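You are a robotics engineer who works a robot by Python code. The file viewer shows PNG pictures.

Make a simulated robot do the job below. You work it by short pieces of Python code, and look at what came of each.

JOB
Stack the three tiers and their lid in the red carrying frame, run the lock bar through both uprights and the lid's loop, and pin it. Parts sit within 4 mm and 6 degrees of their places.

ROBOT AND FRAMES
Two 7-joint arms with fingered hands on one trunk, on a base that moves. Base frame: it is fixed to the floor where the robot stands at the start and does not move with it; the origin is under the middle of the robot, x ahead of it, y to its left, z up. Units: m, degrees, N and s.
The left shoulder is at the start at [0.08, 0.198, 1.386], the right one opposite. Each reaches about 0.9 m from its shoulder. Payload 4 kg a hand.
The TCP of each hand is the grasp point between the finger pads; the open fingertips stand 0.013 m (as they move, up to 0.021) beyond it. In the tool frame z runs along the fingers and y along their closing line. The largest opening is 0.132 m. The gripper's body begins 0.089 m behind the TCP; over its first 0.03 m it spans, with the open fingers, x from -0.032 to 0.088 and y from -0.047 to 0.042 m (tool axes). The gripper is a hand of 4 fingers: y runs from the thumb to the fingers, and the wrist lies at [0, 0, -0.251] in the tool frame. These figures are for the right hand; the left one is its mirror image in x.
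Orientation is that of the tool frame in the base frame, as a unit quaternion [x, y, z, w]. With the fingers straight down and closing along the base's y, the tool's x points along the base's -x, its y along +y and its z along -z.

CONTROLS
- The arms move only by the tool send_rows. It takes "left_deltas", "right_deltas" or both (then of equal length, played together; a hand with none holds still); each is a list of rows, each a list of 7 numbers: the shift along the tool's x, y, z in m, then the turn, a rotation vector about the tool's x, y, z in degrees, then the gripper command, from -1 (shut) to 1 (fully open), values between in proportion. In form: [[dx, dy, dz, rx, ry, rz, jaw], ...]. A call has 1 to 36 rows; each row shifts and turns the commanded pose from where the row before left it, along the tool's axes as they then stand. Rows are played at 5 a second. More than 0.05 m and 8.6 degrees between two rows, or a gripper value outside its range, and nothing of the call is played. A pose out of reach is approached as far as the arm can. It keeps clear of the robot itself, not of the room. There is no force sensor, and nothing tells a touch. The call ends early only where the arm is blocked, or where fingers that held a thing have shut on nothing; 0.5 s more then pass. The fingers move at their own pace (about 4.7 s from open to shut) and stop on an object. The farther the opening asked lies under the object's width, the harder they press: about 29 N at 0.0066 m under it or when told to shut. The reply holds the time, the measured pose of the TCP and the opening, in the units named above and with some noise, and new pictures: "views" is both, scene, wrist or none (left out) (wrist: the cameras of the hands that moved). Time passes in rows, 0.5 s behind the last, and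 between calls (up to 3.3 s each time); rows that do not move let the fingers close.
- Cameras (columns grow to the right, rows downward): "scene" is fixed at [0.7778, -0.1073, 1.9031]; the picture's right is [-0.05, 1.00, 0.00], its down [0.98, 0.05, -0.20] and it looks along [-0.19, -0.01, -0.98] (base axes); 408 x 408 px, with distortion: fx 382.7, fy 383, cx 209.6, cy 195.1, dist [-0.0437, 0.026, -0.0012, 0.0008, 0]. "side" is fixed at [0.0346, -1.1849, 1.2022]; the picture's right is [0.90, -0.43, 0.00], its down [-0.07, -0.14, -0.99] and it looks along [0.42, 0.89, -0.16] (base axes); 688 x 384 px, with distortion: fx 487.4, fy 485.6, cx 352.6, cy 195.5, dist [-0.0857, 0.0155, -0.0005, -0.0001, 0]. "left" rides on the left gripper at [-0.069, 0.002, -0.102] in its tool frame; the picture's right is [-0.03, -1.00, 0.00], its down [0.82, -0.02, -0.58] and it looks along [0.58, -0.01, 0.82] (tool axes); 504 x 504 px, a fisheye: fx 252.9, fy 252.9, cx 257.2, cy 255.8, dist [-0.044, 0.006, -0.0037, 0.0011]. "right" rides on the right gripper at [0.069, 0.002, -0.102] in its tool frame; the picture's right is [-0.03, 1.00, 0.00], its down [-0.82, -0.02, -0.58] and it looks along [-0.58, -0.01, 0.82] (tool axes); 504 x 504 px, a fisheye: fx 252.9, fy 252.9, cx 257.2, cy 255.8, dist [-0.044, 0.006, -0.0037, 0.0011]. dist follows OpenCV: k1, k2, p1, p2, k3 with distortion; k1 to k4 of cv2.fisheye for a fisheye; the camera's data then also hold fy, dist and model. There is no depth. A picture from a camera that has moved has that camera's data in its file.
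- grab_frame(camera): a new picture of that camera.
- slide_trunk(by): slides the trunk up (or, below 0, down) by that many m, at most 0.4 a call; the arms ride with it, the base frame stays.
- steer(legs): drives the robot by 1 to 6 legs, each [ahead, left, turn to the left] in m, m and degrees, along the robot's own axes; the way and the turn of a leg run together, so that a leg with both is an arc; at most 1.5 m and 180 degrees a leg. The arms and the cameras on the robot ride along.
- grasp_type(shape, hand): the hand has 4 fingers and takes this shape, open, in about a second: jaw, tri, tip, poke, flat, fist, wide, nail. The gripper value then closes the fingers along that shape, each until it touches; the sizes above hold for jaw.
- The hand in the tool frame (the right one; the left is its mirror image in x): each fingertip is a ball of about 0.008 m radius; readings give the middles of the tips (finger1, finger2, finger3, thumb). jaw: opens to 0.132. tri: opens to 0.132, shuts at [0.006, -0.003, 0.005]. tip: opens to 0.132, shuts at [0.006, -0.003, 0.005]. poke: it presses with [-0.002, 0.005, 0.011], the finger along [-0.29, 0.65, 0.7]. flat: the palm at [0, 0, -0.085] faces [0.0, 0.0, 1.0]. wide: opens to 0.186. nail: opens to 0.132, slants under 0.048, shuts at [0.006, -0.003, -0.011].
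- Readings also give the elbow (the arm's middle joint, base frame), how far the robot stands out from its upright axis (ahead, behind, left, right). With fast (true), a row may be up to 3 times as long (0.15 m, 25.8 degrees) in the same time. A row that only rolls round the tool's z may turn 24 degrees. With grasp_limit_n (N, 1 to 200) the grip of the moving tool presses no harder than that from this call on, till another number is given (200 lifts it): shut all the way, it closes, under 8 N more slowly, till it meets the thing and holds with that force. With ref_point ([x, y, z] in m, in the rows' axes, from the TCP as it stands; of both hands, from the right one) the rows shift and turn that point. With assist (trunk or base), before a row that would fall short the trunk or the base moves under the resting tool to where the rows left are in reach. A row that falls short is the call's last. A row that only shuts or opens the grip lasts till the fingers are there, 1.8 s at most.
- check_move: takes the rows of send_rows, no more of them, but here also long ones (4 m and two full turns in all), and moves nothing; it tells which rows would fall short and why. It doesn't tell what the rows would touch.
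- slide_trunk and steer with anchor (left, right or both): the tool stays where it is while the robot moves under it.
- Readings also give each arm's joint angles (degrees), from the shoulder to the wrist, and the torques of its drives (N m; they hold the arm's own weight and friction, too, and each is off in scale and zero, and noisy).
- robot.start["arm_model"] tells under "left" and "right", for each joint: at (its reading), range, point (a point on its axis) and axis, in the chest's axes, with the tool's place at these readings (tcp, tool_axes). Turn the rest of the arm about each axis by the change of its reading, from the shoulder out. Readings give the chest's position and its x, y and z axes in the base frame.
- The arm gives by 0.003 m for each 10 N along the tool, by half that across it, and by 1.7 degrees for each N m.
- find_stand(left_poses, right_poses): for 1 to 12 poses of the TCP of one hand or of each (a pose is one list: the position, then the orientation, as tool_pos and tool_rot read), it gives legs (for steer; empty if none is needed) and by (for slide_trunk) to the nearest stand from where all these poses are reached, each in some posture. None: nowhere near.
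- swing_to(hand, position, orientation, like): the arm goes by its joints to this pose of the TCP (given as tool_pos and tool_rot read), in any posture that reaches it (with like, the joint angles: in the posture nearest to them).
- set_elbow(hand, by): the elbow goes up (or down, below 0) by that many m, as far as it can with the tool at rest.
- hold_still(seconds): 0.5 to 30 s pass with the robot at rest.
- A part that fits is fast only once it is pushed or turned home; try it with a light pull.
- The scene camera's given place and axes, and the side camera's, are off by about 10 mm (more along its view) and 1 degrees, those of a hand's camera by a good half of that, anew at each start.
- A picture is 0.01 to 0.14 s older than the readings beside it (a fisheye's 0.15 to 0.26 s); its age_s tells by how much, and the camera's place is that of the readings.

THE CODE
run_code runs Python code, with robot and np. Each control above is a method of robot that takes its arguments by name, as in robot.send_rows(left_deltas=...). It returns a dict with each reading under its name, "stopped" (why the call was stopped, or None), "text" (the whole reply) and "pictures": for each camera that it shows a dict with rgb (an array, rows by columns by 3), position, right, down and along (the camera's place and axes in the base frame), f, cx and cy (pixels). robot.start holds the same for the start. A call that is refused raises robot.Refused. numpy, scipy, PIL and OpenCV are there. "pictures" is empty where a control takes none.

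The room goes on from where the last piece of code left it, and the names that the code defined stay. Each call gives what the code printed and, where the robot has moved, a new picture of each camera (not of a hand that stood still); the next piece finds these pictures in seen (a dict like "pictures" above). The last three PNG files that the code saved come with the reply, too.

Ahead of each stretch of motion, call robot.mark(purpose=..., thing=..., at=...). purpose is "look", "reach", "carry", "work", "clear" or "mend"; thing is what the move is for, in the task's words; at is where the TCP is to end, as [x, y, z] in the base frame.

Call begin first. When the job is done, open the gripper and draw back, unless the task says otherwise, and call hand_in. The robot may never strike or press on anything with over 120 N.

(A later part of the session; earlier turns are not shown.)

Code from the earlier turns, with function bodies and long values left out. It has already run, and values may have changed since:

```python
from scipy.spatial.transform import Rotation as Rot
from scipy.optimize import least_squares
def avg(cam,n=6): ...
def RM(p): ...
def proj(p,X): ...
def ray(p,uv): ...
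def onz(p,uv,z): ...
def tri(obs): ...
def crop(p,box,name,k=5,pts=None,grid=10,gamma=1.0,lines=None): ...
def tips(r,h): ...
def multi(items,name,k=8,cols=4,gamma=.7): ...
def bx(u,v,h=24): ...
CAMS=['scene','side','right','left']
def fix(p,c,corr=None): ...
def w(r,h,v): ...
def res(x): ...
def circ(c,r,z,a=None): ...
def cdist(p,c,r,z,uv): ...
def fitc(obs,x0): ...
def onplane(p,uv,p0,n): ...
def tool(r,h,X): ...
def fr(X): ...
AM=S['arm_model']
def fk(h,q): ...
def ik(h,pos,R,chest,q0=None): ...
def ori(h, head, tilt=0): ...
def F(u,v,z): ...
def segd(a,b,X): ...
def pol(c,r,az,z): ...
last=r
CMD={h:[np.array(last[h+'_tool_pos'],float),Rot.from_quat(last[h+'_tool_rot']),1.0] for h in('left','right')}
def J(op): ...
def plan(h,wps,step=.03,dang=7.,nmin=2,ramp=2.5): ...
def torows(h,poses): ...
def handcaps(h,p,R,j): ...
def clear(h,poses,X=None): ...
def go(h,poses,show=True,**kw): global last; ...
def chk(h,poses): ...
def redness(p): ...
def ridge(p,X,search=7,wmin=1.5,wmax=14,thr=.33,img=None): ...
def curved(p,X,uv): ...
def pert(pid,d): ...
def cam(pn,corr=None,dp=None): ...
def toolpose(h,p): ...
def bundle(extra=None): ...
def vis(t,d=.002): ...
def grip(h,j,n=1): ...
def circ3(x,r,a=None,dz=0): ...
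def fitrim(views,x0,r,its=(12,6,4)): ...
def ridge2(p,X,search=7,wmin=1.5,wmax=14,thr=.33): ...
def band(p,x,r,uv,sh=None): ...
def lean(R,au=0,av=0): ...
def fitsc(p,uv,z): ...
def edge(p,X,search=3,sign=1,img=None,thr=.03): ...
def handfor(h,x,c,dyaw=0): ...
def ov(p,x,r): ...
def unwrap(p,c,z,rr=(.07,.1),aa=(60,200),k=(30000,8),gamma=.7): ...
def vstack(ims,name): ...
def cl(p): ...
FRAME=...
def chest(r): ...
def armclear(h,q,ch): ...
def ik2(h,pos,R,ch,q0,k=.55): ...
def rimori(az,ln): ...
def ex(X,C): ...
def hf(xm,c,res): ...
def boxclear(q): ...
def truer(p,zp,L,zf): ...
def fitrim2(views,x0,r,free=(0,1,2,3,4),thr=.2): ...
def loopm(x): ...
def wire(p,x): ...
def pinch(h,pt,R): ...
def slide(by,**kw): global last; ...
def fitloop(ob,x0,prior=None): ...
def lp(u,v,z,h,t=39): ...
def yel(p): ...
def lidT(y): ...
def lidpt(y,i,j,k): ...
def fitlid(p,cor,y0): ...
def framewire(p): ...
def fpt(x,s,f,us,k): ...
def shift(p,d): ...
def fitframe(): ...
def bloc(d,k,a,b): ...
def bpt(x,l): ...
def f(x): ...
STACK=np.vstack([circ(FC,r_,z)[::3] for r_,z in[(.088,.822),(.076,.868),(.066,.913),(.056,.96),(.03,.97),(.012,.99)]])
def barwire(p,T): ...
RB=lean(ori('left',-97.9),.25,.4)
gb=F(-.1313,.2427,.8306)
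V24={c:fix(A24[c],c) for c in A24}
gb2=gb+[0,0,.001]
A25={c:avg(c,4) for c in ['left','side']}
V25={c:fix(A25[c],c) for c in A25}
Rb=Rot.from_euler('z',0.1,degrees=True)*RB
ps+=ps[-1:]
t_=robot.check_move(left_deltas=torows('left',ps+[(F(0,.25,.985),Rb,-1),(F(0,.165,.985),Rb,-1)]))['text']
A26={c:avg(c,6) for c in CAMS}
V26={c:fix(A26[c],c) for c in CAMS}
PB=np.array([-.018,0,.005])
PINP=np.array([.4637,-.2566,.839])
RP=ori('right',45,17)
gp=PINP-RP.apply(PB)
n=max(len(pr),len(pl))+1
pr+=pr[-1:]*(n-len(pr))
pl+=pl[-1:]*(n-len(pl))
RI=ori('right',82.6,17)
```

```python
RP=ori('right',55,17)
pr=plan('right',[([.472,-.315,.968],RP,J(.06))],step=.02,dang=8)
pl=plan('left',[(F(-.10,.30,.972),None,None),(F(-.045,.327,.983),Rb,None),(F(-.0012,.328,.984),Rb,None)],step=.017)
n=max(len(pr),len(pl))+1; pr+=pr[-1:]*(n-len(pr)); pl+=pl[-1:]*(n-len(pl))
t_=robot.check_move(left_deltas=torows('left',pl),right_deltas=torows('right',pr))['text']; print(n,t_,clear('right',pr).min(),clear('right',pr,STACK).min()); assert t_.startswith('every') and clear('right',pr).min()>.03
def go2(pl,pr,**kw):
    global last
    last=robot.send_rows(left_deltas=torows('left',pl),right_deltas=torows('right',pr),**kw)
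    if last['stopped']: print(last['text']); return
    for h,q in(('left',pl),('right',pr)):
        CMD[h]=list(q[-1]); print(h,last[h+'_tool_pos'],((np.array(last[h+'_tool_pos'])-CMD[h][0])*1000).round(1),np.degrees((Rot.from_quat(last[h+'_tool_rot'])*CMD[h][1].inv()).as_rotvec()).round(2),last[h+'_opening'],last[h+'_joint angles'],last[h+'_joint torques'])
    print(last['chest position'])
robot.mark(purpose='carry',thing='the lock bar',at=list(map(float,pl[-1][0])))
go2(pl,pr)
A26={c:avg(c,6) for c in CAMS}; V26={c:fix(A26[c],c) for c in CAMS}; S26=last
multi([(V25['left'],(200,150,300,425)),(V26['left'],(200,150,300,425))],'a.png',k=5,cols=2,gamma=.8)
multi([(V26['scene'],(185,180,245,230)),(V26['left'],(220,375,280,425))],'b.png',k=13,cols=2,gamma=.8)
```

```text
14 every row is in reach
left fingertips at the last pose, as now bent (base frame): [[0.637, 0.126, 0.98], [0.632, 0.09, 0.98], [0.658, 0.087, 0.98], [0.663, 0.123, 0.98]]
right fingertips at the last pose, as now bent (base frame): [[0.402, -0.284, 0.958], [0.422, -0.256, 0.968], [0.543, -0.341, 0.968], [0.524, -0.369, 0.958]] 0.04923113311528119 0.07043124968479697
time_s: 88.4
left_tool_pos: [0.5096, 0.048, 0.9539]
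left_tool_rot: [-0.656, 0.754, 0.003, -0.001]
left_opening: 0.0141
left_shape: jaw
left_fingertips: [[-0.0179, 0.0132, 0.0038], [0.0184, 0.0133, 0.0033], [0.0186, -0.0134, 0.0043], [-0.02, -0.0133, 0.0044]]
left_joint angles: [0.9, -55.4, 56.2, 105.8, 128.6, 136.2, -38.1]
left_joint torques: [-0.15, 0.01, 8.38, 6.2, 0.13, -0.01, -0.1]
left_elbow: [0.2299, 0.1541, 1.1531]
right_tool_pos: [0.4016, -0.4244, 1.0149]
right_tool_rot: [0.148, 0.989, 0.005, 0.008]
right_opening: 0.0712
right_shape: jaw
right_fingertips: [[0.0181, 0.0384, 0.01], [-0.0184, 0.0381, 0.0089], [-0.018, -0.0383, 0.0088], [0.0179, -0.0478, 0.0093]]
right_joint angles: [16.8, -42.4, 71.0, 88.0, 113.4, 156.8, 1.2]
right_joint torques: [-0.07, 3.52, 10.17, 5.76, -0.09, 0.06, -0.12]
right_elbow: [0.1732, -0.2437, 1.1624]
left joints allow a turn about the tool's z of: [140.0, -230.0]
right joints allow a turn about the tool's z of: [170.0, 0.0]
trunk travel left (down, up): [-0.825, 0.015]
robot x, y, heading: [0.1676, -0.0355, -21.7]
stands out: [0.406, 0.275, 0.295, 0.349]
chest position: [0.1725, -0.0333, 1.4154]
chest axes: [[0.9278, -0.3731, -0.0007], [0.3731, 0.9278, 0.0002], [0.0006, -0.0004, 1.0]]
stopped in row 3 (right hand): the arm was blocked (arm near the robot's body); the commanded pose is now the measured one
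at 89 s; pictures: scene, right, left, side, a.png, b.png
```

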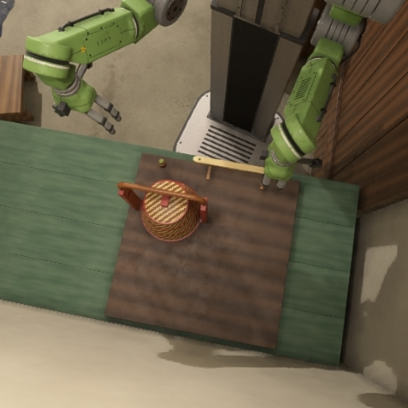

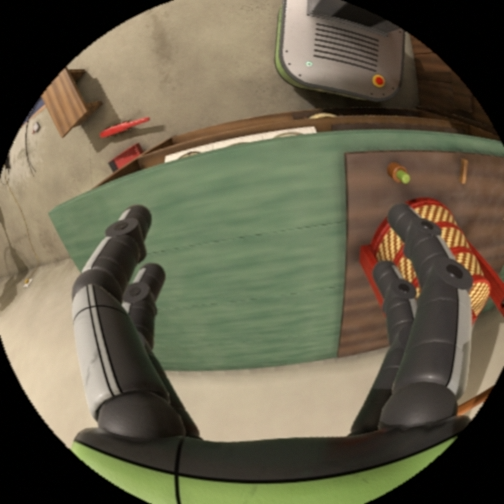

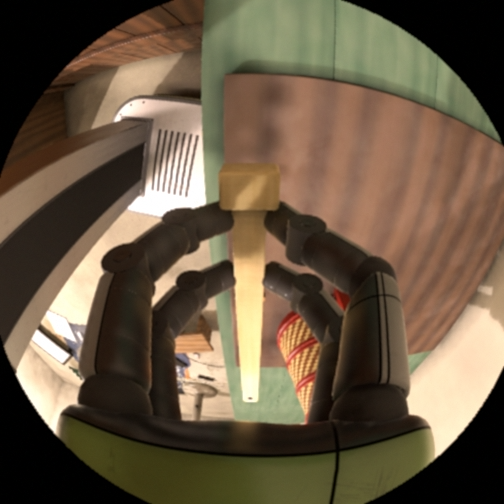

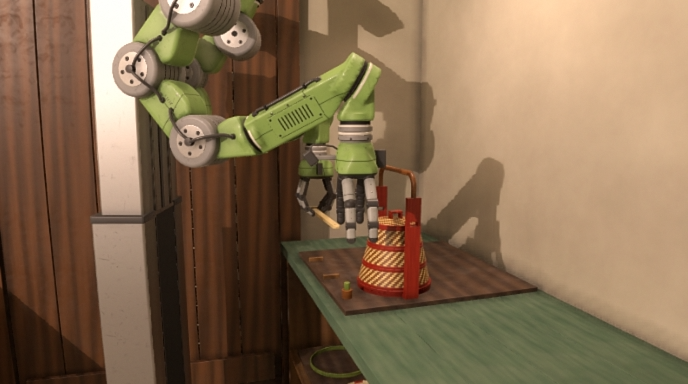

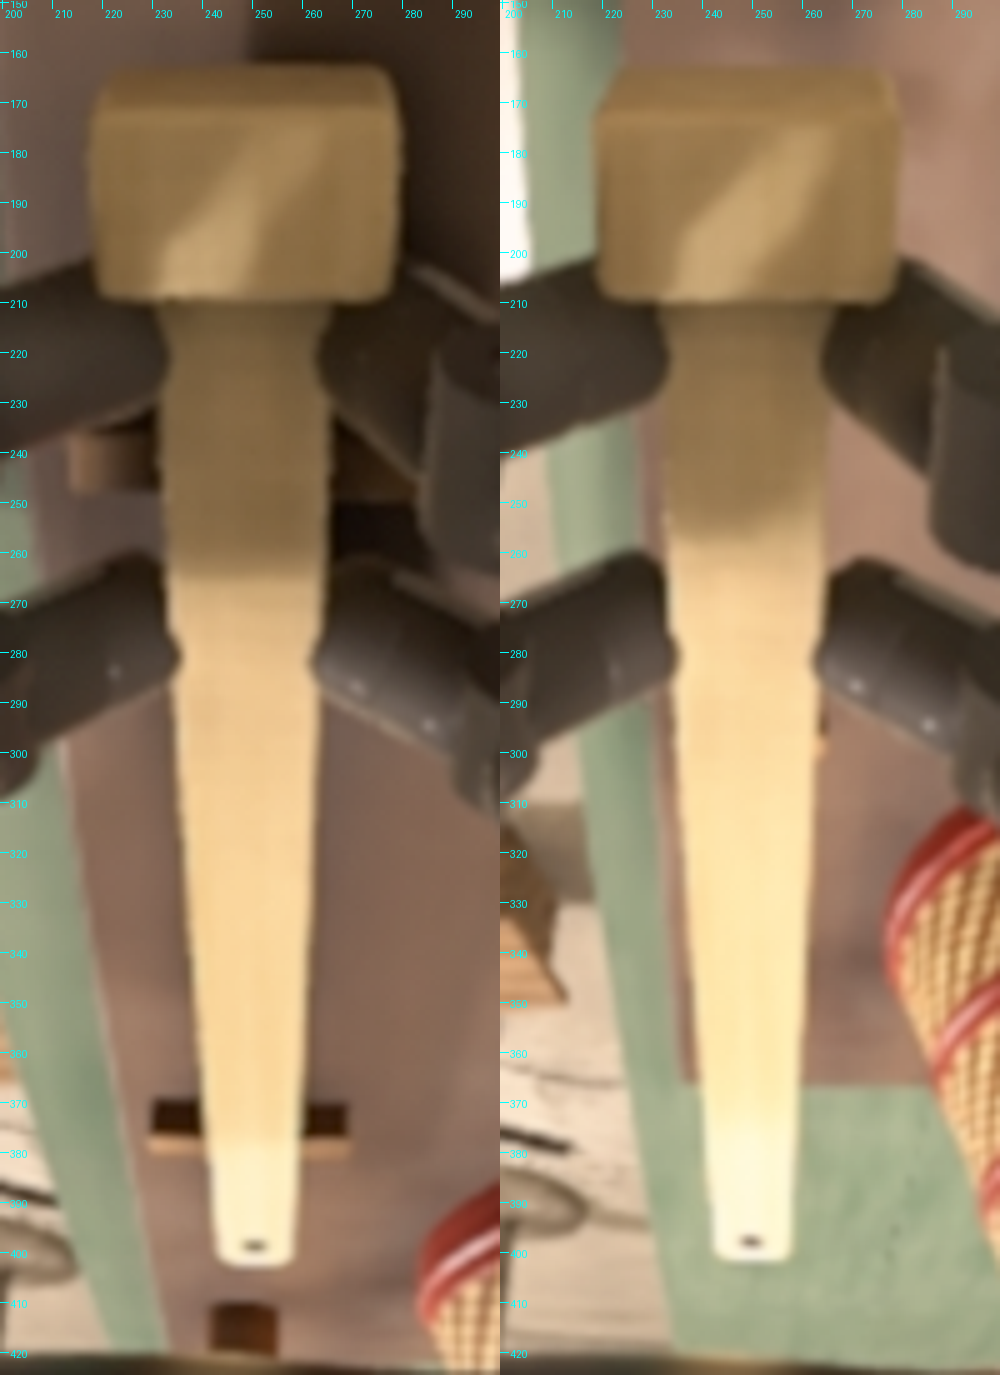

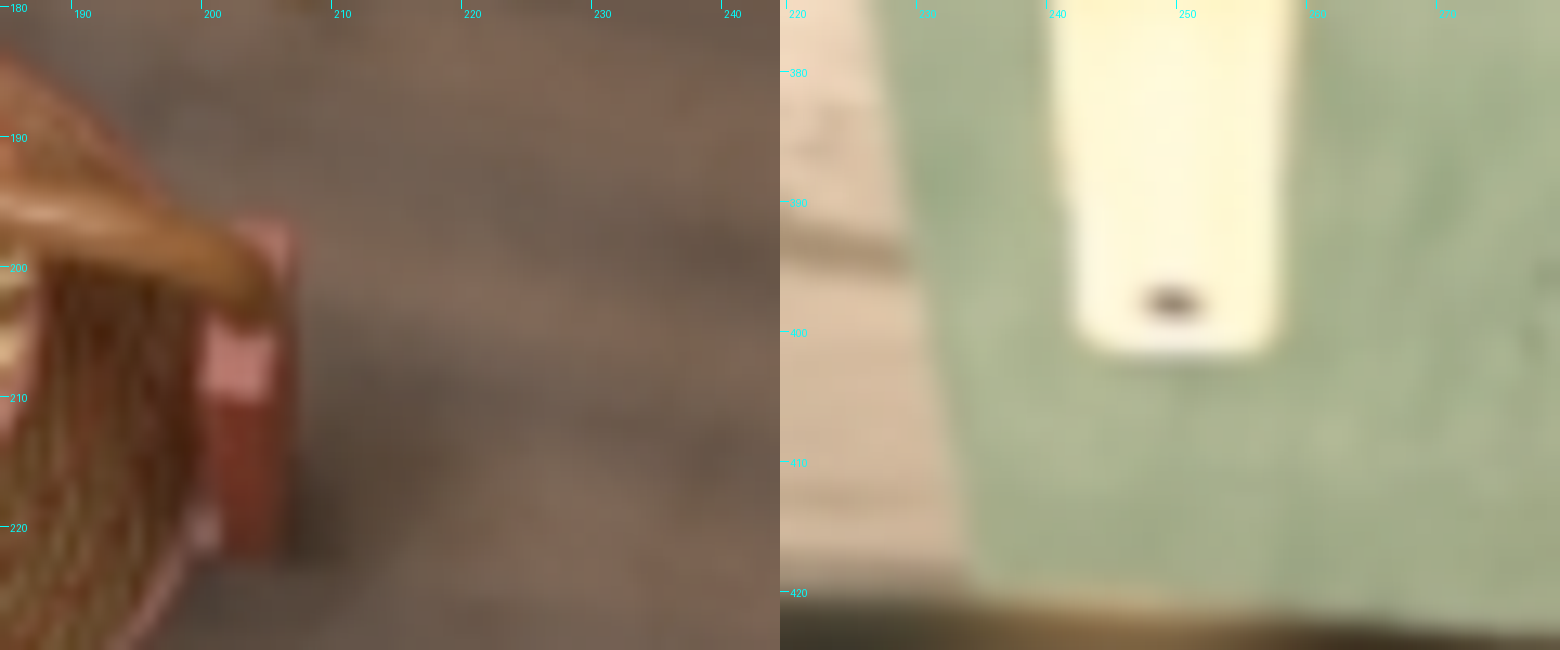

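```python
ch=chest(last); wp=np.array([.48,-.315,.968])
q,e=ik2('right',wp,RP,ch,last['right_joint angles'],k=.5); print(q,e,fk('right',q)[2][2:4],fk('right',last['right_joint angles'])[2][2:4])
robot.mark(purpose='reach',thing='the pin',at=list(map(float,wp)))
try:
    last=robot.swing_to(hand='right',position=list(map(float,wp)),orientation=list(map(float,RP.as_quat())),like=list(map(float,q))); print(last['text'])
except robot.Refused as e: print('refused',e)
```

```text
[  4.0791 -30.1502  47.7814  95.5628 142.9526 141.2608 -39.3199] 5.830656128189257e-14 [[-0.005  -0.1912 -0.145 ]
 [ 0.08   -0.1973 -0.2941]] [[-0.0293 -0.1645 -0.1238]
 [ 0.0779 -0.1969 -0.254 ]]
time_s: 90.7
left_tool_pos: [0.5095, 0.0479, 0.9541]
left_tool_rot: [-0.658, 0.753, 0.003, -0.001]
left_opening: 0.0141
left_shape: jaw
left_fingertips: [[-0.0179, 0.0132, 0.0038], [0.0184, 0.0133, 0.0033], [0.0186, -0.0134, 0.0043], [-0.02, -0.0133, 0.0044]]
left_joint angles: [0.8, -57.0, 58.9, 104.6, 128.8, 135.9, -37.9]
left_joint torques: [-0.11, 0.27, 8.37, 6.27, 0.1, -0.06, -0.1]
left_elbow: [0.225, 0.1567, 1.1514]
right_tool_pos: [0.4814, -0.3159, 0.9684]
right_tool_rot: [-0.456, 0.878, 0.068, 0.13]
right_opening: 0.1247
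right_shape: jaw
right_fingertips: [[0.0178, 0.0704, 0.0055], [-0.0188, 0.0701, 0.0052], [-0.0177, -0.0706, 0.0044], [0.0177, -0.0706, 0.0062]]
right_joint angles: [3.9, -34.6, 55.6, 90.6, 144.9, 138.2, -37.4]
right_joint torques: [0.55, 4.51, 9.09, 5.58, 0.34, 0.1, -0.04]
right_elbow: [0.1713, -0.2465, 1.1286]
trunk travel left (down, up): [-0.825, 0.015]
robot x, y, heading: [0.1676, -0.0355, -21.7]
stands out: [0.475, 0.275, 0.295, 0.275]
chest position: [0.1721, -0.0322, 1.411]
chest axes: [[0.9278, -0.3731, -0.0004], [0.3731, 0.9278, 0.0], [0.0004, -0.0002, 1.0]]
at 91 s; pictures: scene, right, side
```

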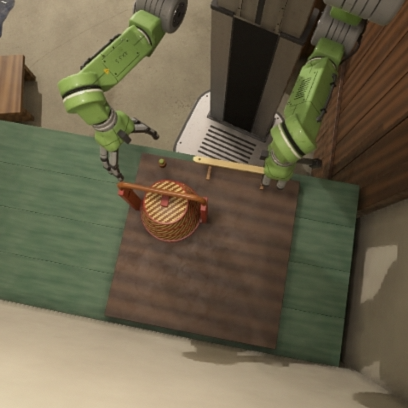

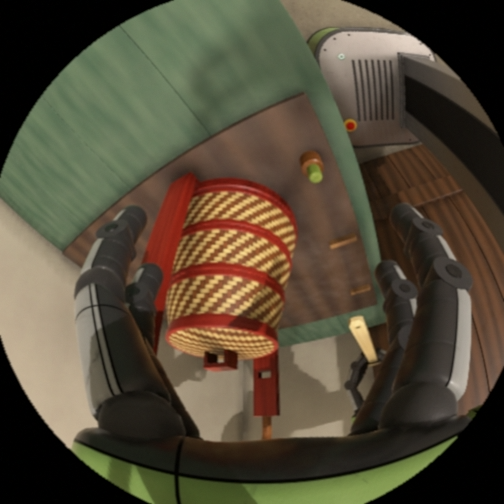

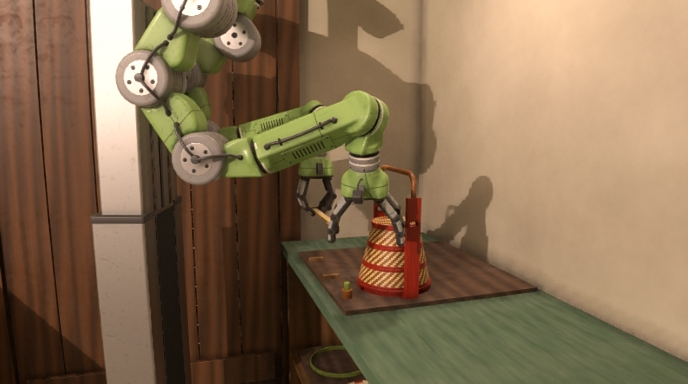

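```python
Rm=Rot.concatenate([toolpose('left',A26['left'])[1],Rot.from_quat(last['left_tool_rot'])]).mean()
CMD['left']=[np.array([.5101,.0476,.954]),Rm,-1.]
CMD['right']=[wp.copy(),RP,J(.1247)]
Rb=ori('left',-97.8)
ps=plan('left',[(F(-.095,.305,.973),None,None),(F(-.045,.327,.983),Rb,None),(F(-.0015,.328,.9835),Rb,None)],step=.022); ps+=ps[-1:]
robot.mark(purpose='carry',thing='the lock bar',at=list(map(float,ps[-1][0])))
go('left',ps)
A26={c:avg(c,6) for c in CAMS}; V26={c:fix(A26[c],c) for c in CAMS}; S26=last
multi([(V26['left'],(200,150,300,425)),(V26['left'],(200,150,300,425),None,framewire(V26['left']))],'a.png',k=5,cols=2,gamma=.8)
multi([(V26['scene'],(185,180,245,230)),(V26['left'],(220,375,280,425)),(V26['right'],(245,350,305,400)),(V26['side'],(335,180,395,230))],'b.png',k=13,cols=2,gamma=.8)
```

```text
STOPPED stopped in row 3 (left hand): the arm was blocked (arm near the robot's body); the commanded pose is now the measured one
time_s: 92.3
left_tool_pos: [0.5168, 0.0596, 0.9587]
left_tool_rot: [-0.658, 0.753, 0.002, 0.0]
left_opening: 0.0142
left_shape: jaw
left_fingertips: [[-0.0179, 0.0132, 0.0038], [0.0184, 0.0133, 0.0033], [0.0186, -0.0134, 0.0043], [-0.02, -0.0133, 0.0044]]
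left_joint angles: [4.4, -56.8, 59.3, 103.9, 129.0, 135.6, -41.2]
left_joint torques: [0.07, 0.14, 8.79, 6.48, -0.03, 0.04, -0.12]
left_elbow: [0.2274, 0.15, 1.1584]
right_tool_pos: [0.4813, -0.3161, 0.9682]
right_tool_rot: [-0.456, 0.878, 0.069, 0.131]
right_opening: 0.1247
right_shape: jaw
right_fingertips: [[0.0178, 0.0704, 0.0055], [-0.0188, 0.0701, 0.0052], [-0.0177, -0.0706, 0.0044], [0.0177, -0.0706, 0.0062]]
right_joint angles: [4.0, -35.1, 56.0, 89.6, 146.4, 136.1, -36.2]
right_joint torques: [0.21, 4.39, 9.49, 5.82, 0.3, 0.14, -0.09]
right_elbow: [0.1688, -0.2445, 1.1334]
left joints allow a turn about the tool's z of: [130.0, -230.0]
trunk travel left (down, up): [-0.826, 0.014]
robot x, y, heading: [0.1676, -0.0355, -21.7]
stands out: [0.475, 0.275, 0.308, 0.275]
chest position: [0.1718, -0.0337, 1.416]
chest axes: [[0.9278, -0.3731, -0.0006], [0.3731, 0.9278, 0.0], [0.0006, -0.0002, 1.0]]
stopped in row 3 (left hand): the arm was blocked (arm near the robot's body); the commanded pose is now the measured one
at 92 s; pictures: scene, left, side, a.png, b.png
```

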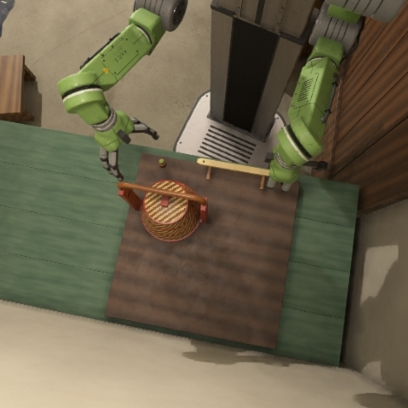

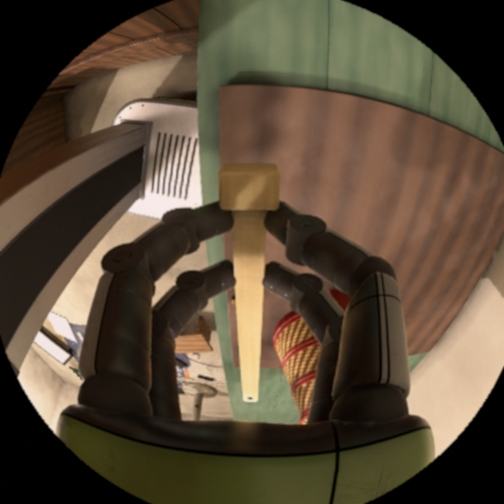

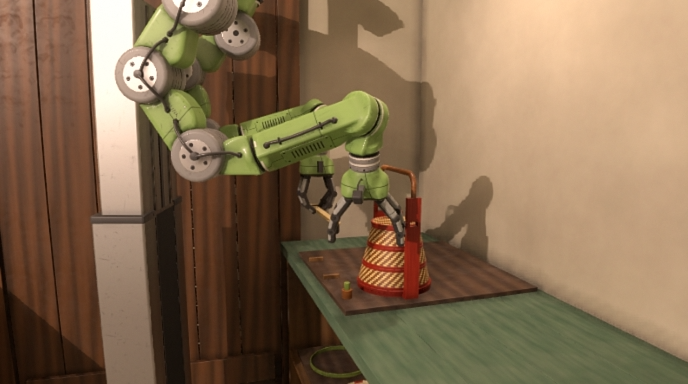

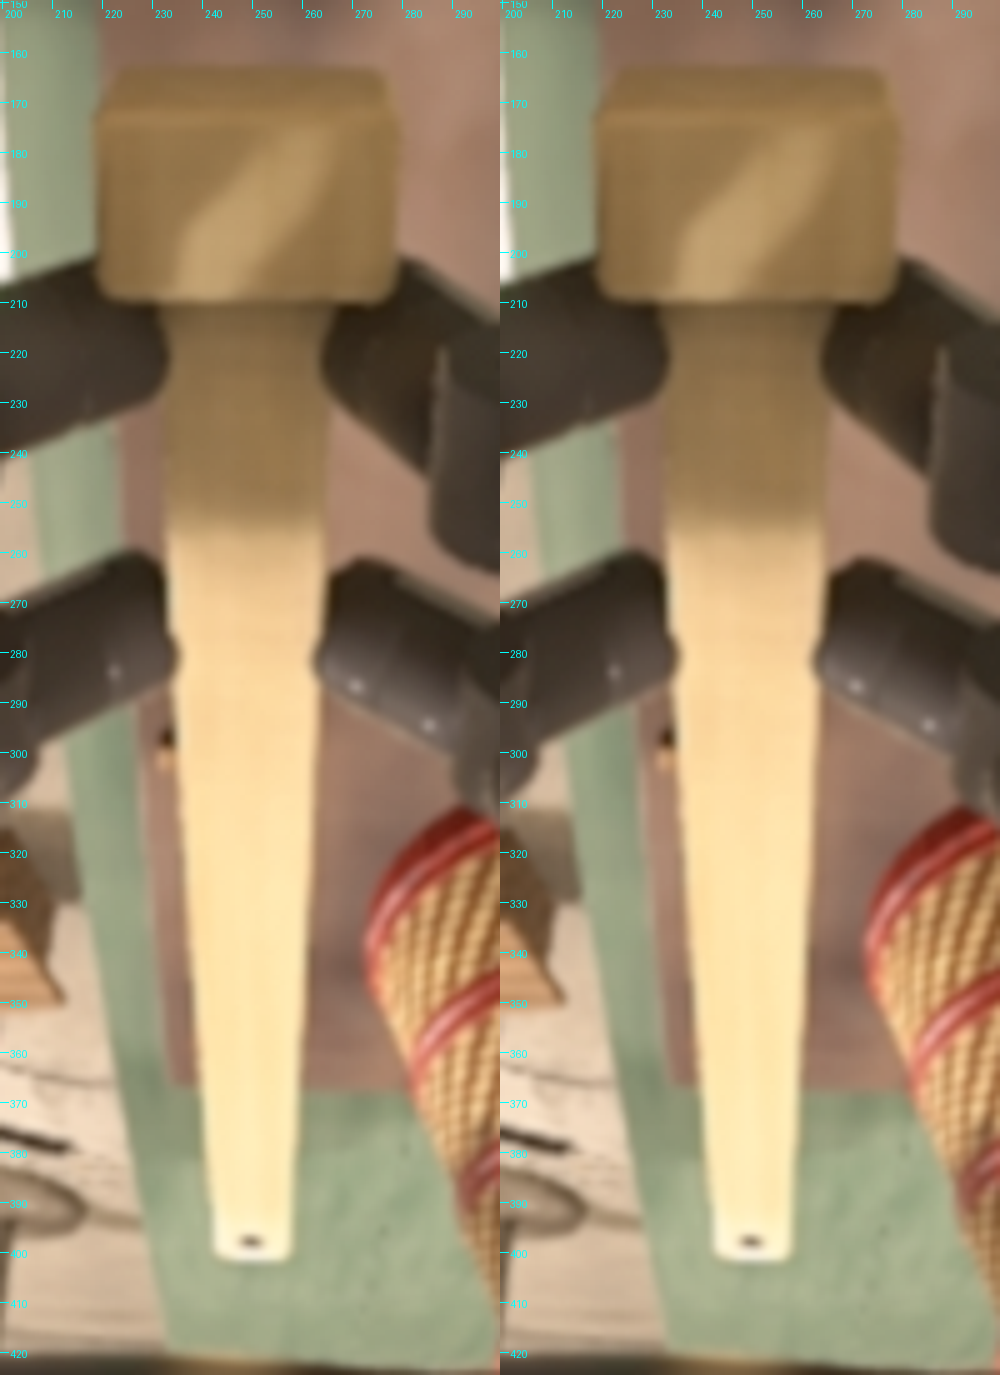

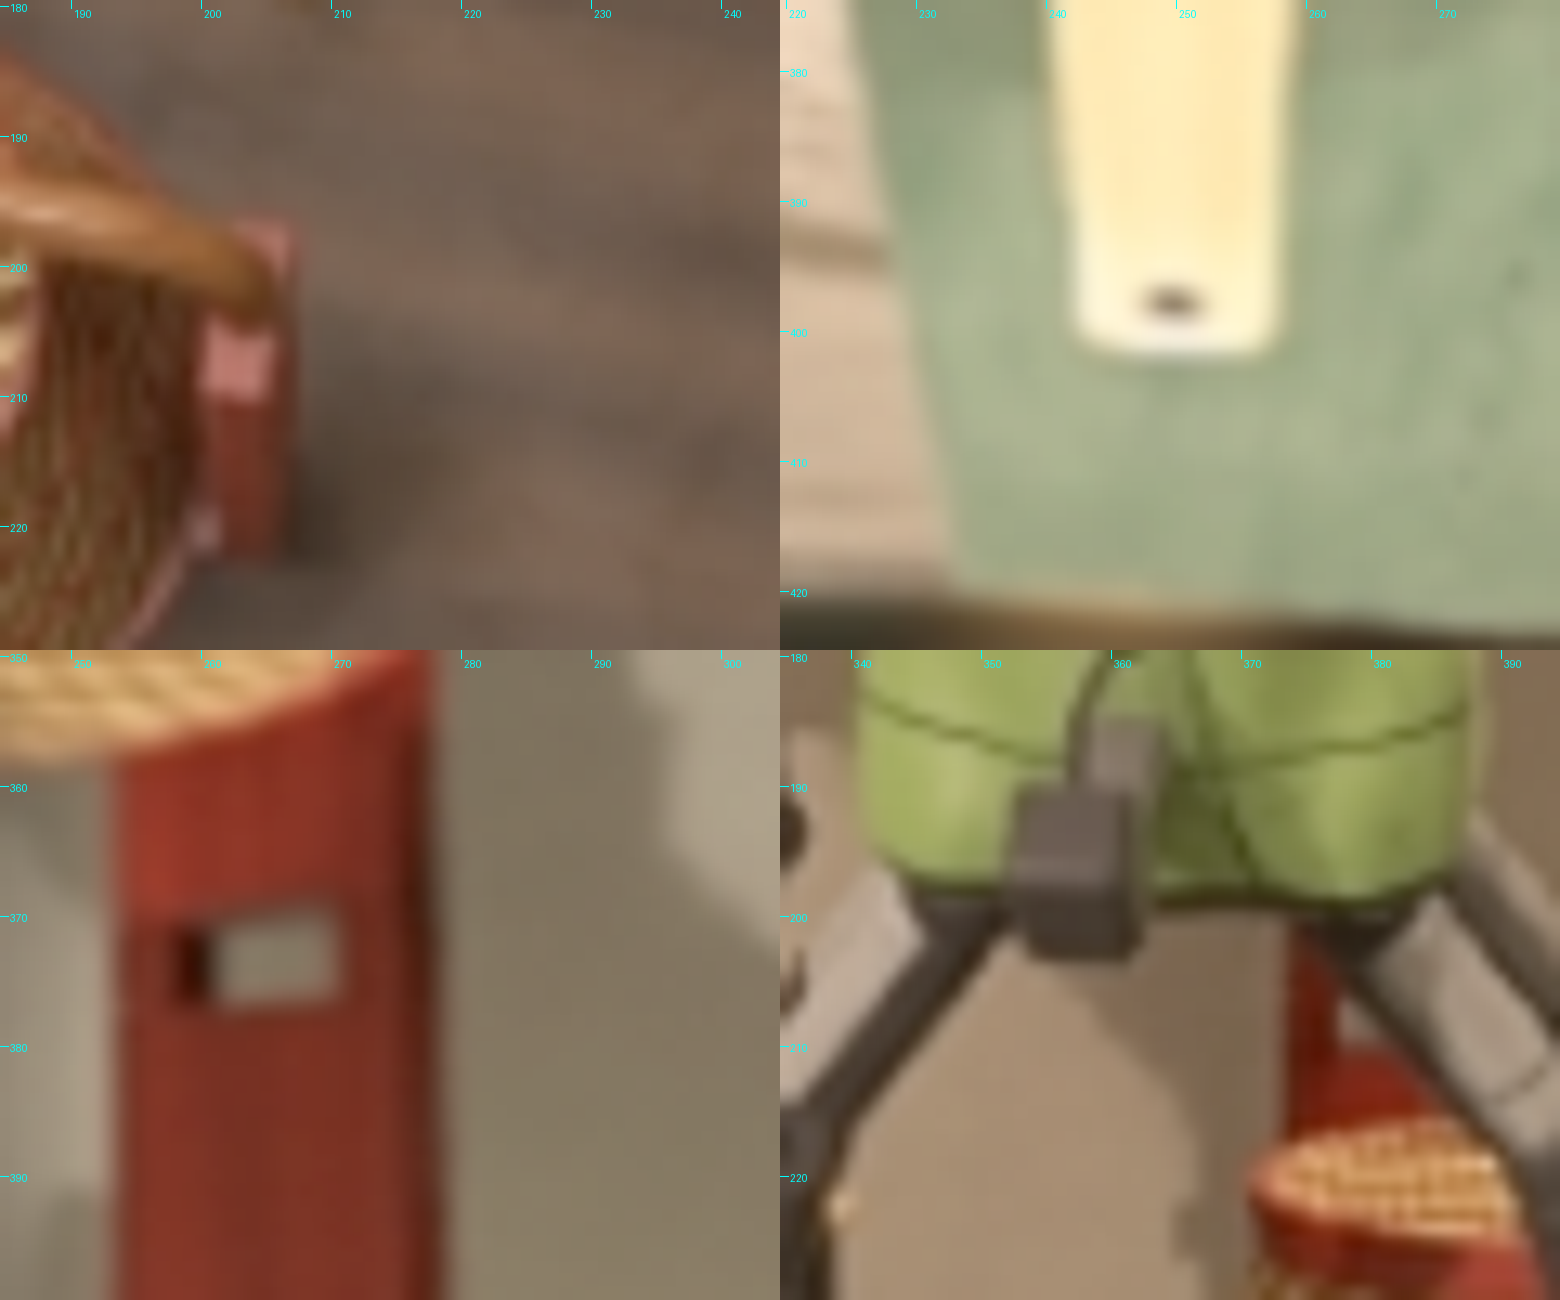

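```python
CMD['left']=[np.array(last['left_tool_pos'],float)+[.0005,0,0],Rot.from_quat(last['left_tool_rot']),-1.]
def ik3(h,pos,R,ch,q0,j3):
    lo,hi=np.array(AM[h]['range']).T; pl_=ch[1].T@(np.array(pos)-ch[0]); Rl=ch[1].T@R.as_matrix()
    def f(q):
        p,Rq,_=fk(h,q); return np.r_[(p-pl_)*1000,Rot.from_matrix(Rq@Rl.T).as_rotvec()*300,(q[2]-j3)*.05]
    return least_squares(f,q0,bounds=(lo,hi)).x
def guard(h,q): j=fk(h,q)[2][2]; return np.hypot(j[0]+.10,abs(j[1])-.097)
ch=chest(last); q0=last['left_joint angles']; print(guard('left',q0),guard('right',[17.7,-42.4,72.6,86.3,111,158,3]),guard('right',[16.8,-42.4,71,88,111,158,3]),guard('right',last['right_joint angles']),fr(CMD['left'][0]))
ps=plan('left',[(F(-.085,.282,.968),Rb,None),(F(-.052,.292,.98),None,None),(F(-.034,.322,.983),None,None),(F(-.0015,.326,.9835),None,None)],step=.02); ps+=ps[-1:]
for j3 in(55,62,70): print(j3,np.array([guard('left',ik3('left',q[0],q[1],ch,q0,j3)) for q in ps]).round(3))
def barpts(q): return [q[0]+q[1].apply([x,0,.006]) for x in(-.047,.203)]
print(np.array([segd(*barpts(q),np.vstack([FRAME,STACK]))-.008 for q in ps]).round(3)); chk('left',ps)
```

```text
0.09806845724643341 0.09692966600529407 0.09770914007679857 0.12485649271426034 [[-0.1233  0.2641  0.9587]]
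55 [0.099 0.099 0.1   0.105 0.11  0.113 0.115 0.122 0.129 0.133 0.133]
62 [0.095 0.093 0.094 0.097 0.102 0.104 0.105 0.112 0.119 0.123 0.123]
70 [0.091 0.088 0.087 0.089 0.093 0.095 0.095 0.102 0.109 0.112 0.112]
[0.07  0.063 0.054 0.047 0.032 0.021 0.018 0.011 0.013 0.012 0.012]
11 every row is in reach
left fingertips at the last pose, as now bent (base frame): [[0.634, 0.124, 0.979], [0.629, 0.088, 0.979], [0.655, 0.084, 0.979], [0.66, 0.121, 0.979]]
at 92 s; pictures: scene, side
```

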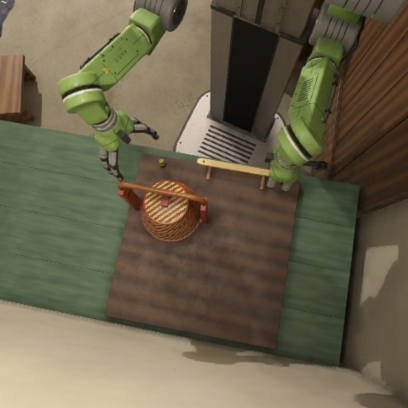

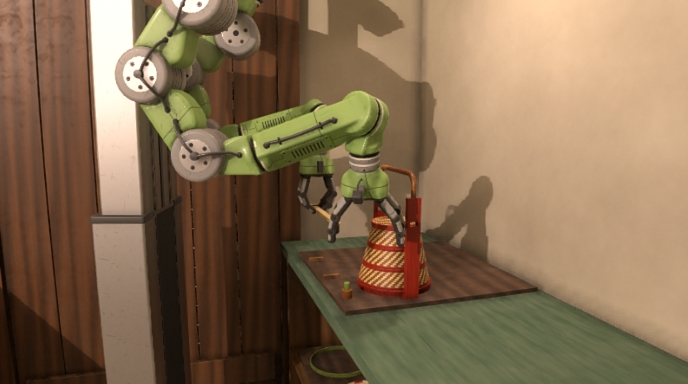

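```python
ps=plan('left',[(F(-.095,.262,.961),Rb,None),(F(-.064,.272,.970),None,None),(F(-.047,.303,.979),None,None),(F(-.03,.325,.983),None,None),(F(-.0015,.327,.9835),None,None)],step=.02); ps+=ps[-1:]
for j3 in(59,65): print(j3,np.array([guard('left',ik3('left',q[0],q[1],ch,q0,j3)) for q in ps]).round(3))
cb=np.array([segd(*barpts(q),np.vstack([FRAME,STACK]))-.008 for q in ps]); print(cb.round(3)); assert cb.min()>.01
go('left',ps); print(guard('left',last['left_joint angles']))
A26={c:avg(c,6) for c in CAMS}; V26={c:fix(A26[c],c) for c in CAMS}; S26=last
multi([(V26['left'],(200,150,300,425)),(V26['left'],(200,150,300,425),None,framewire(V26['left']))],'a.png',k=5,cols=2,gamma=.8)
multi([(V26['scene'],(185,180,245,230)),(V26['left'],(220,375,280,425)),(V26['right'],(245,350,305,400)),(V26['side'],(335,180,395,230))],'b.png',k=13,cols=2,gamma=.8)
```

```text
59 [0.1   0.102 0.104 0.107 0.107 0.107 0.109 0.116 0.123 0.127 0.127]
65 [0.096 0.098 0.099 0.101 0.1   0.099 0.101 0.108 0.115 0.119 0.119]
[0.067 0.054 0.039 0.032 0.031 0.024 0.017 0.013 0.014 0.013 0.013]
STOPPED stopped in row 5 (left hand): the arm was blocked (arm near the robot's body); the commanded pose is now the measured one
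time_s: 94.0
left_tool_pos: [0.5521, 0.0546, 0.9626]
left_tool_rot: [-0.657, 0.754, 0.004, -0.001]
left_opening: 0.0142
left_shape: jaw
left_fingertips: [[-0.0179, 0.0132, 0.0038], [0.0184, 0.0133, 0.0033], [0.0186, -0.0134, 0.0043], [-0.02, -0.0133, 0.0044]]
left_joint angles: [5.8, -49.0, 60.9, 97.7, 124.1, 142.2, -47.5]
left_joint torques: [-0.42, 2.45, 9.32, 6.48, 0.15, -0.08, -0.09]
left_elbow: [0.2673, 0.1332, 1.1474]
right_tool_pos: [0.4809, -0.316, 0.9684]
right_tool_rot: [-0.456, 0.878, 0.069, 0.131]
right_opening: 0.1247
right_shape: jaw
right_fingertips: [[0.0178, 0.0704, 0.0055], [-0.0188, 0.0701, 0.0052], [-0.0177, -0.0706, 0.0044], [0.0177, -0.0706, 0.0062]]
right_joint angles: [4.0, -36.6, 58.7, 88.1, 146.6, 135.8, -36.0]
right_joint torques: [0.31, 4.18, 9.57, 5.92, 0.31, 0.13, -0.07]
right_elbow: [0.1689, -0.2432, 1.1352]
left joints allow a turn about the tool's z of: [70.0, -230.0]
trunk travel left (down, up): [-0.823, 0.017]
robot x, y, heading: [0.1676, -0.0355, -21.7]
stands out: [0.475, 0.275, 0.316, 0.275]
chest position: [0.1733, -0.034, 1.4135]
chest axes: [[0.9278, -0.3731, -0.0002], [0.3731, 0.9278, 0.0001], [0.0001, -0.0001, 1.0]]
stopped in row 5 (left hand): the arm was blocked (arm near the robot's body); the commanded pose is now the measured one
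0.10267609016407277
at 94 s; pictures: scene, left, side, a.png, b.png
```

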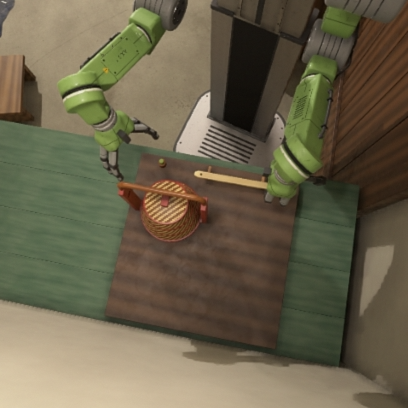

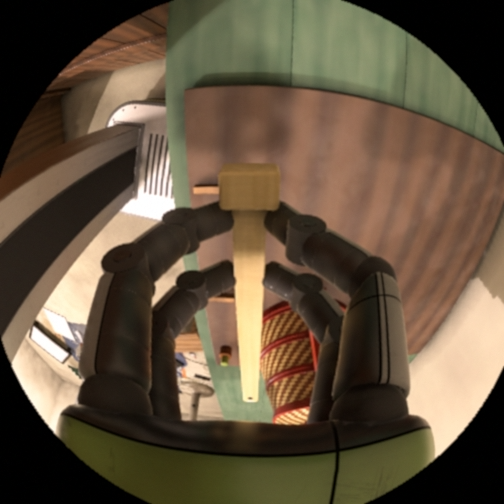

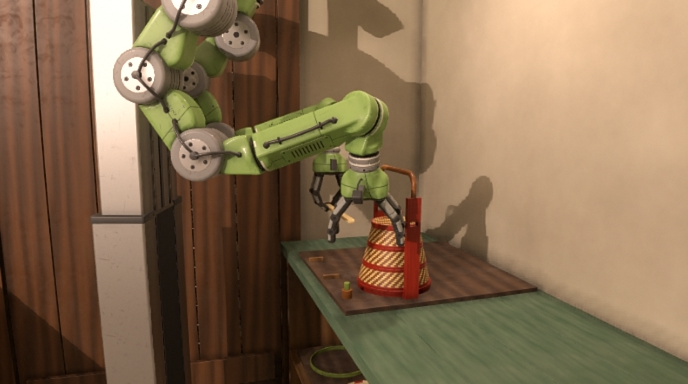

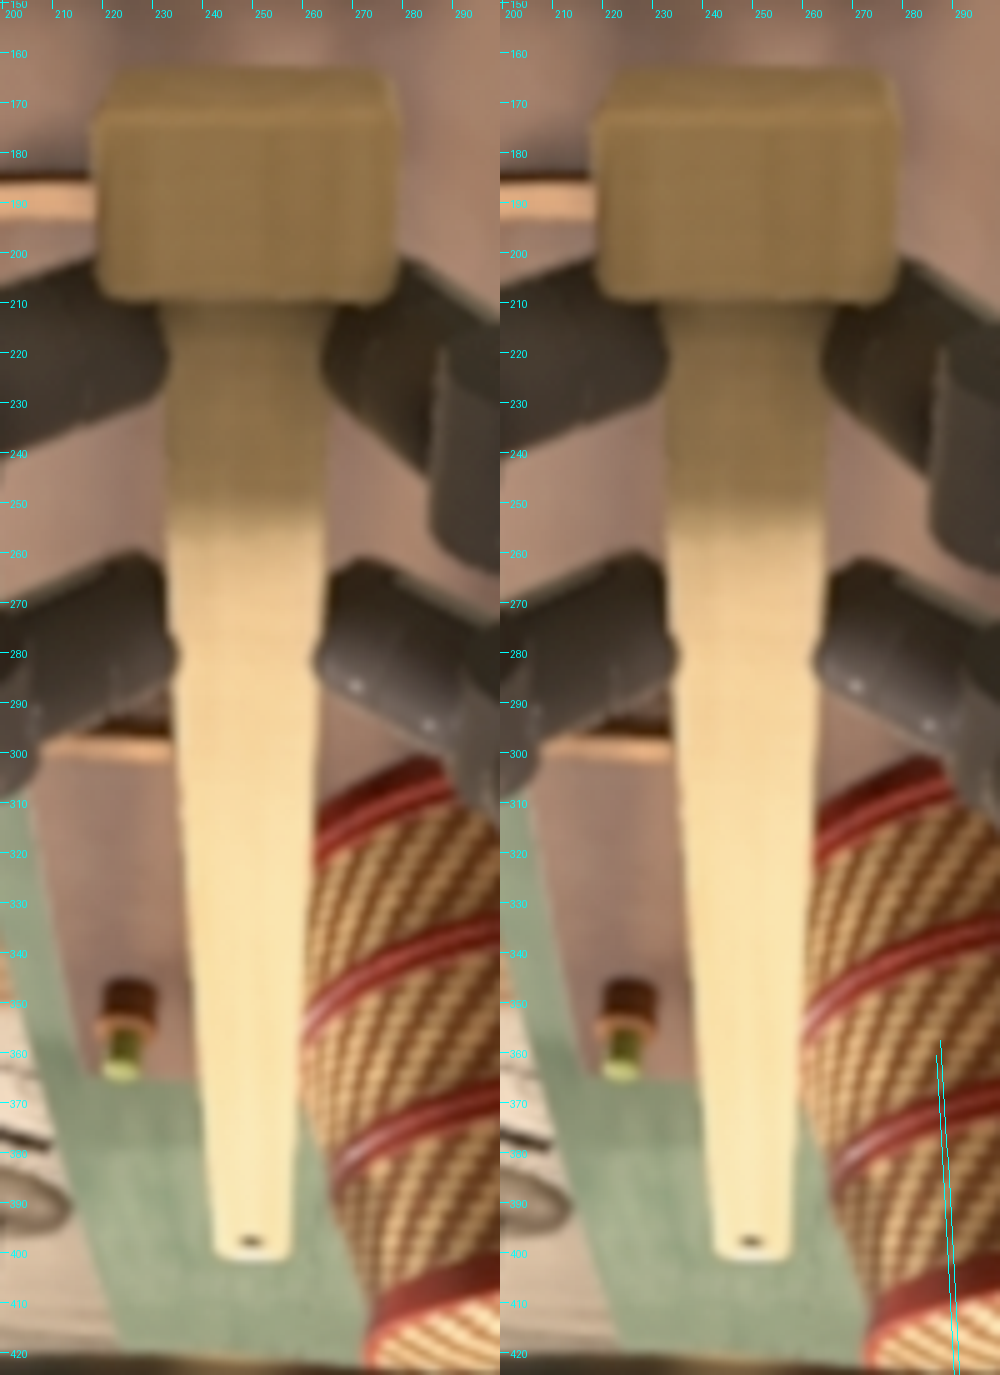

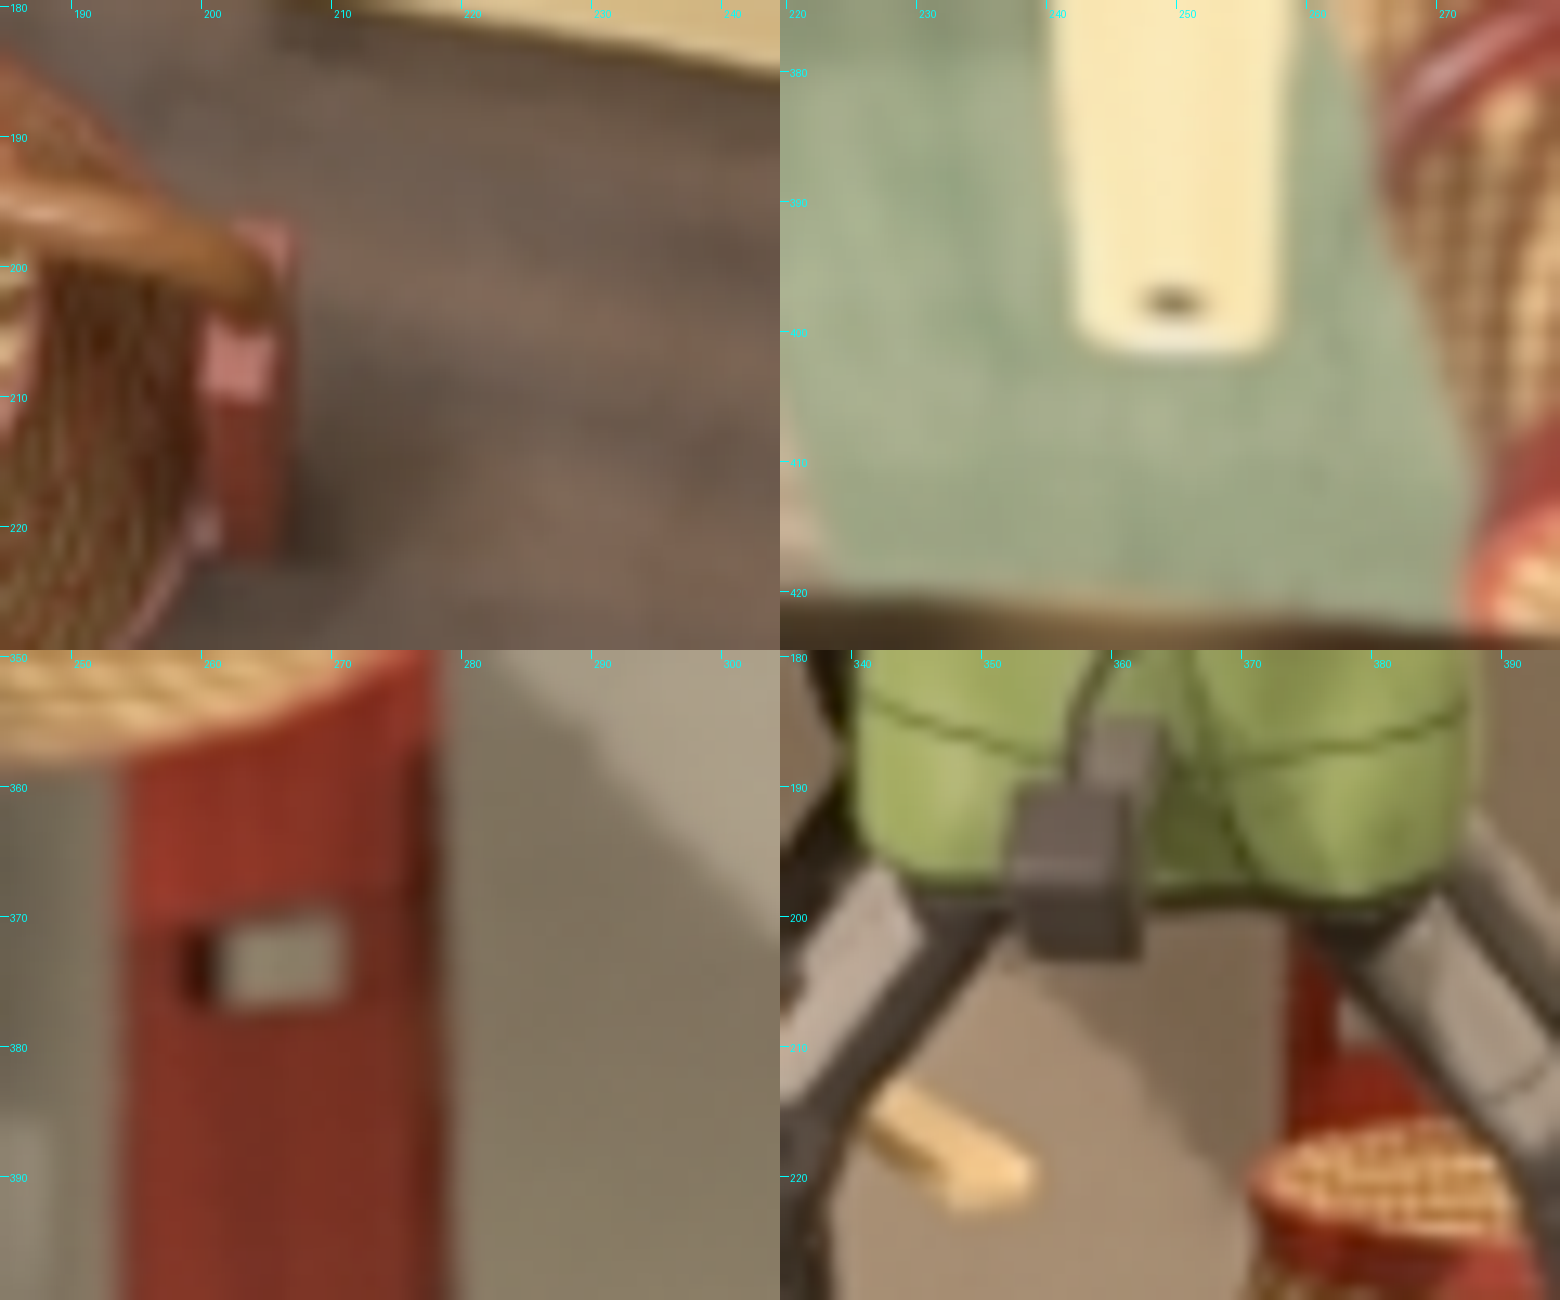

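```python
ch=chest(last); c2=(ch[0]-.08*ch[1][:,0],ch[1])
for h,pp,R in[('left',F(-.087,.264,.963),Rb),('left',F(-.045,.325,.983),Rb),('left',F(0,.327,.984),Rb),('left',F(0,.165,.984),Rb),('right',wp,RP),('right',PINP-RP.apply(PB),RP),('right',F(0,-.1156,1.02)-RI.apply(PB),RI)]:
    q=ik3(h,pp,R,c2,last[h+'_joint angles'],55); print(h,q.round(0),round(guard(h,q),3))
robot.mark(purpose='mend',thing='the lock bar',at=list(map(float,last['left_tool_pos'])))
last=robot.steer(legs=[[-.08,0,0]],anchor='both'); print(last['text'])
```

```text
left [  5. -29.  55.  86. 120. 147. -50.] 0.136
left [ 15. -20.  55.  80. 115. 153. -66.] 0.15
left [ 16. -11.  55.  69. 120. 147. -61.] 0.173
left [ -6.  -6.  55.  61. 124. 143. -35.] 0.192
right [  3. -19.  55.  73. 148. 134. -34.] 0.159
right [ -2. -23.  43.  69. 164. 104. -18.] 0.153
right [  2.  15.  55.  32. 146. 136. -63.] 0.246
time_s: 96.2
left_tool_pos: [0.5529, 0.0542, 0.9642]
left_tool_rot: [-0.657, 0.754, 0.005, -0.001]
left_opening: 0.0142
left_shape: jaw
left_fingertips: [[-0.0179, 0.0132, 0.0038], [0.0184, 0.0133, 0.0033], [0.0186, -0.0134, 0.0043], [-0.02, -0.0133, 0.0044]]
left_joint angles: [4.4, -32.1, 61.4, 81.3, 122.6, 144.2, -47.6]
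left_joint torques: [-0.22, 5.29, 10.98, 6.31, 0.19, -0.13, -0.06]
left_elbow: [0.2693, 0.1429, 1.1431]
right_tool_pos: [0.4806, -0.3154, 0.9668]
right_tool_rot: [-0.455, 0.878, 0.069, 0.131]
right_opening: 0.1247
right_shape: jaw
right_fingertips: [[0.0178, 0.0704, 0.0055], [-0.0188, 0.0701, 0.0052], [-0.0177, -0.0706, 0.0044], [0.0177, -0.0706, 0.0062]]
right_joint angles: [3.1, -18.4, 54.8, 73.2, 147.5, 134.3, -34.4]
right_joint torques: [0.19, 7.61, 10.98, 6.03, 0.36, 0.04, -0.05]
right_elbow: [0.1673, -0.25, 1.1412]
trunk travel left (down, up): [-0.823, 0.017]
robot x, y, heading: [0.1006, -0.0037, -22.1]
stands out: [0.556, 0.275, 0.317, 0.275]
chest position: [0.0991, -0.0033, 1.4134]
chest axes: [[0.9278, -0.373, -0.0009], [0.373, 0.9278, 0.0], [0.0008, -0.0003, 1.0]]
at 96 s; pictures: scene, side
```

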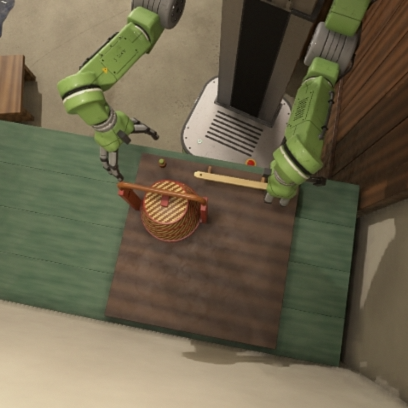

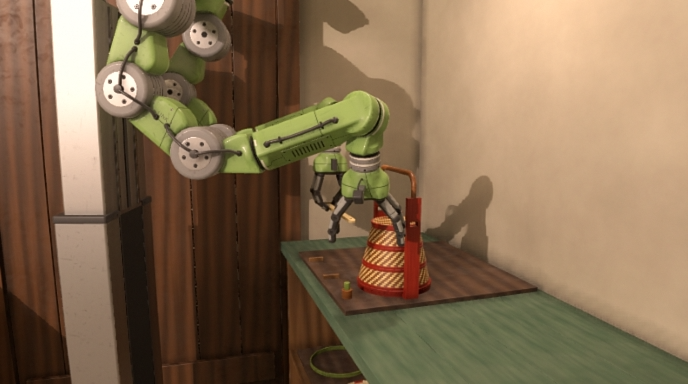

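```python
CMD['left']=[np.array([.5527,.0543,.9635]),Rot.from_quat(last['left_tool_rot']),-1.]
CMD['right']=[np.array([.4807,-.3156,.9675]),RP,J(.1247)]
ps=plan('left',[(F(-.06,.305,.977),Rb,None),(F(-.033,.325,.983),None,None),(F(-.0015,.327,.9835),None,None)],step=.02); ps+=ps[-1:]
cb=np.array([segd(*barpts(q),np.vstack([FRAME,STACK]))-.008 for q in ps]); print(cb.round(3)); assert cb.min()>.01
robot.mark(purpose='carry',thing='the lock bar',at=list(map(float,ps[-1][0])))
go('left',ps)
A26={c:avg(c,6) for c in CAMS}; V26={c:fix(A26[c],c) for c in CAMS}; S26=last
multi([(V26['left'],(200,150,300,425)),(V26['left'],(200,150,300,425),None,framewire(V26['left']))],'a.png',k=5,cols=2,gamma=.8)
multi([(V26['scene'],(185,180,245,230)),(V26['left'],(220,375,280,425)),(V26['right'],(245,350,305,400)),(V26['side'],(335,180,395,230))],'b.png',k=13,cols=2,gamma=.8)
```

```text
[0.044 0.048 0.043 0.031 0.021 0.013 0.015 0.013 0.013]
left t 98.8 pos [0.6465, 0.1062, 0.9842] err mm [0.  0.8 0.7] deg [-0.01 -0.16 -0.07] open 0.014 
 q [15.6, -15.2, 61.2, 65.0, 123.5, 143.4, -58.1] tq [-0.71, 8.89, 12.85, 6.58, 0.07, -0.03, -0.06] chest [0.1009, -0.0035, 1.4133] 
 tips [[-0.0179, 0.0132, 0.0038], [0.0184, 0.0133, 0.0033], [0.0186, -0.0134, 0.0043], [-0.02, -0.0133, 0.0044]]
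at 99 s; pictures: scene, left, side, a.png, b.png
```

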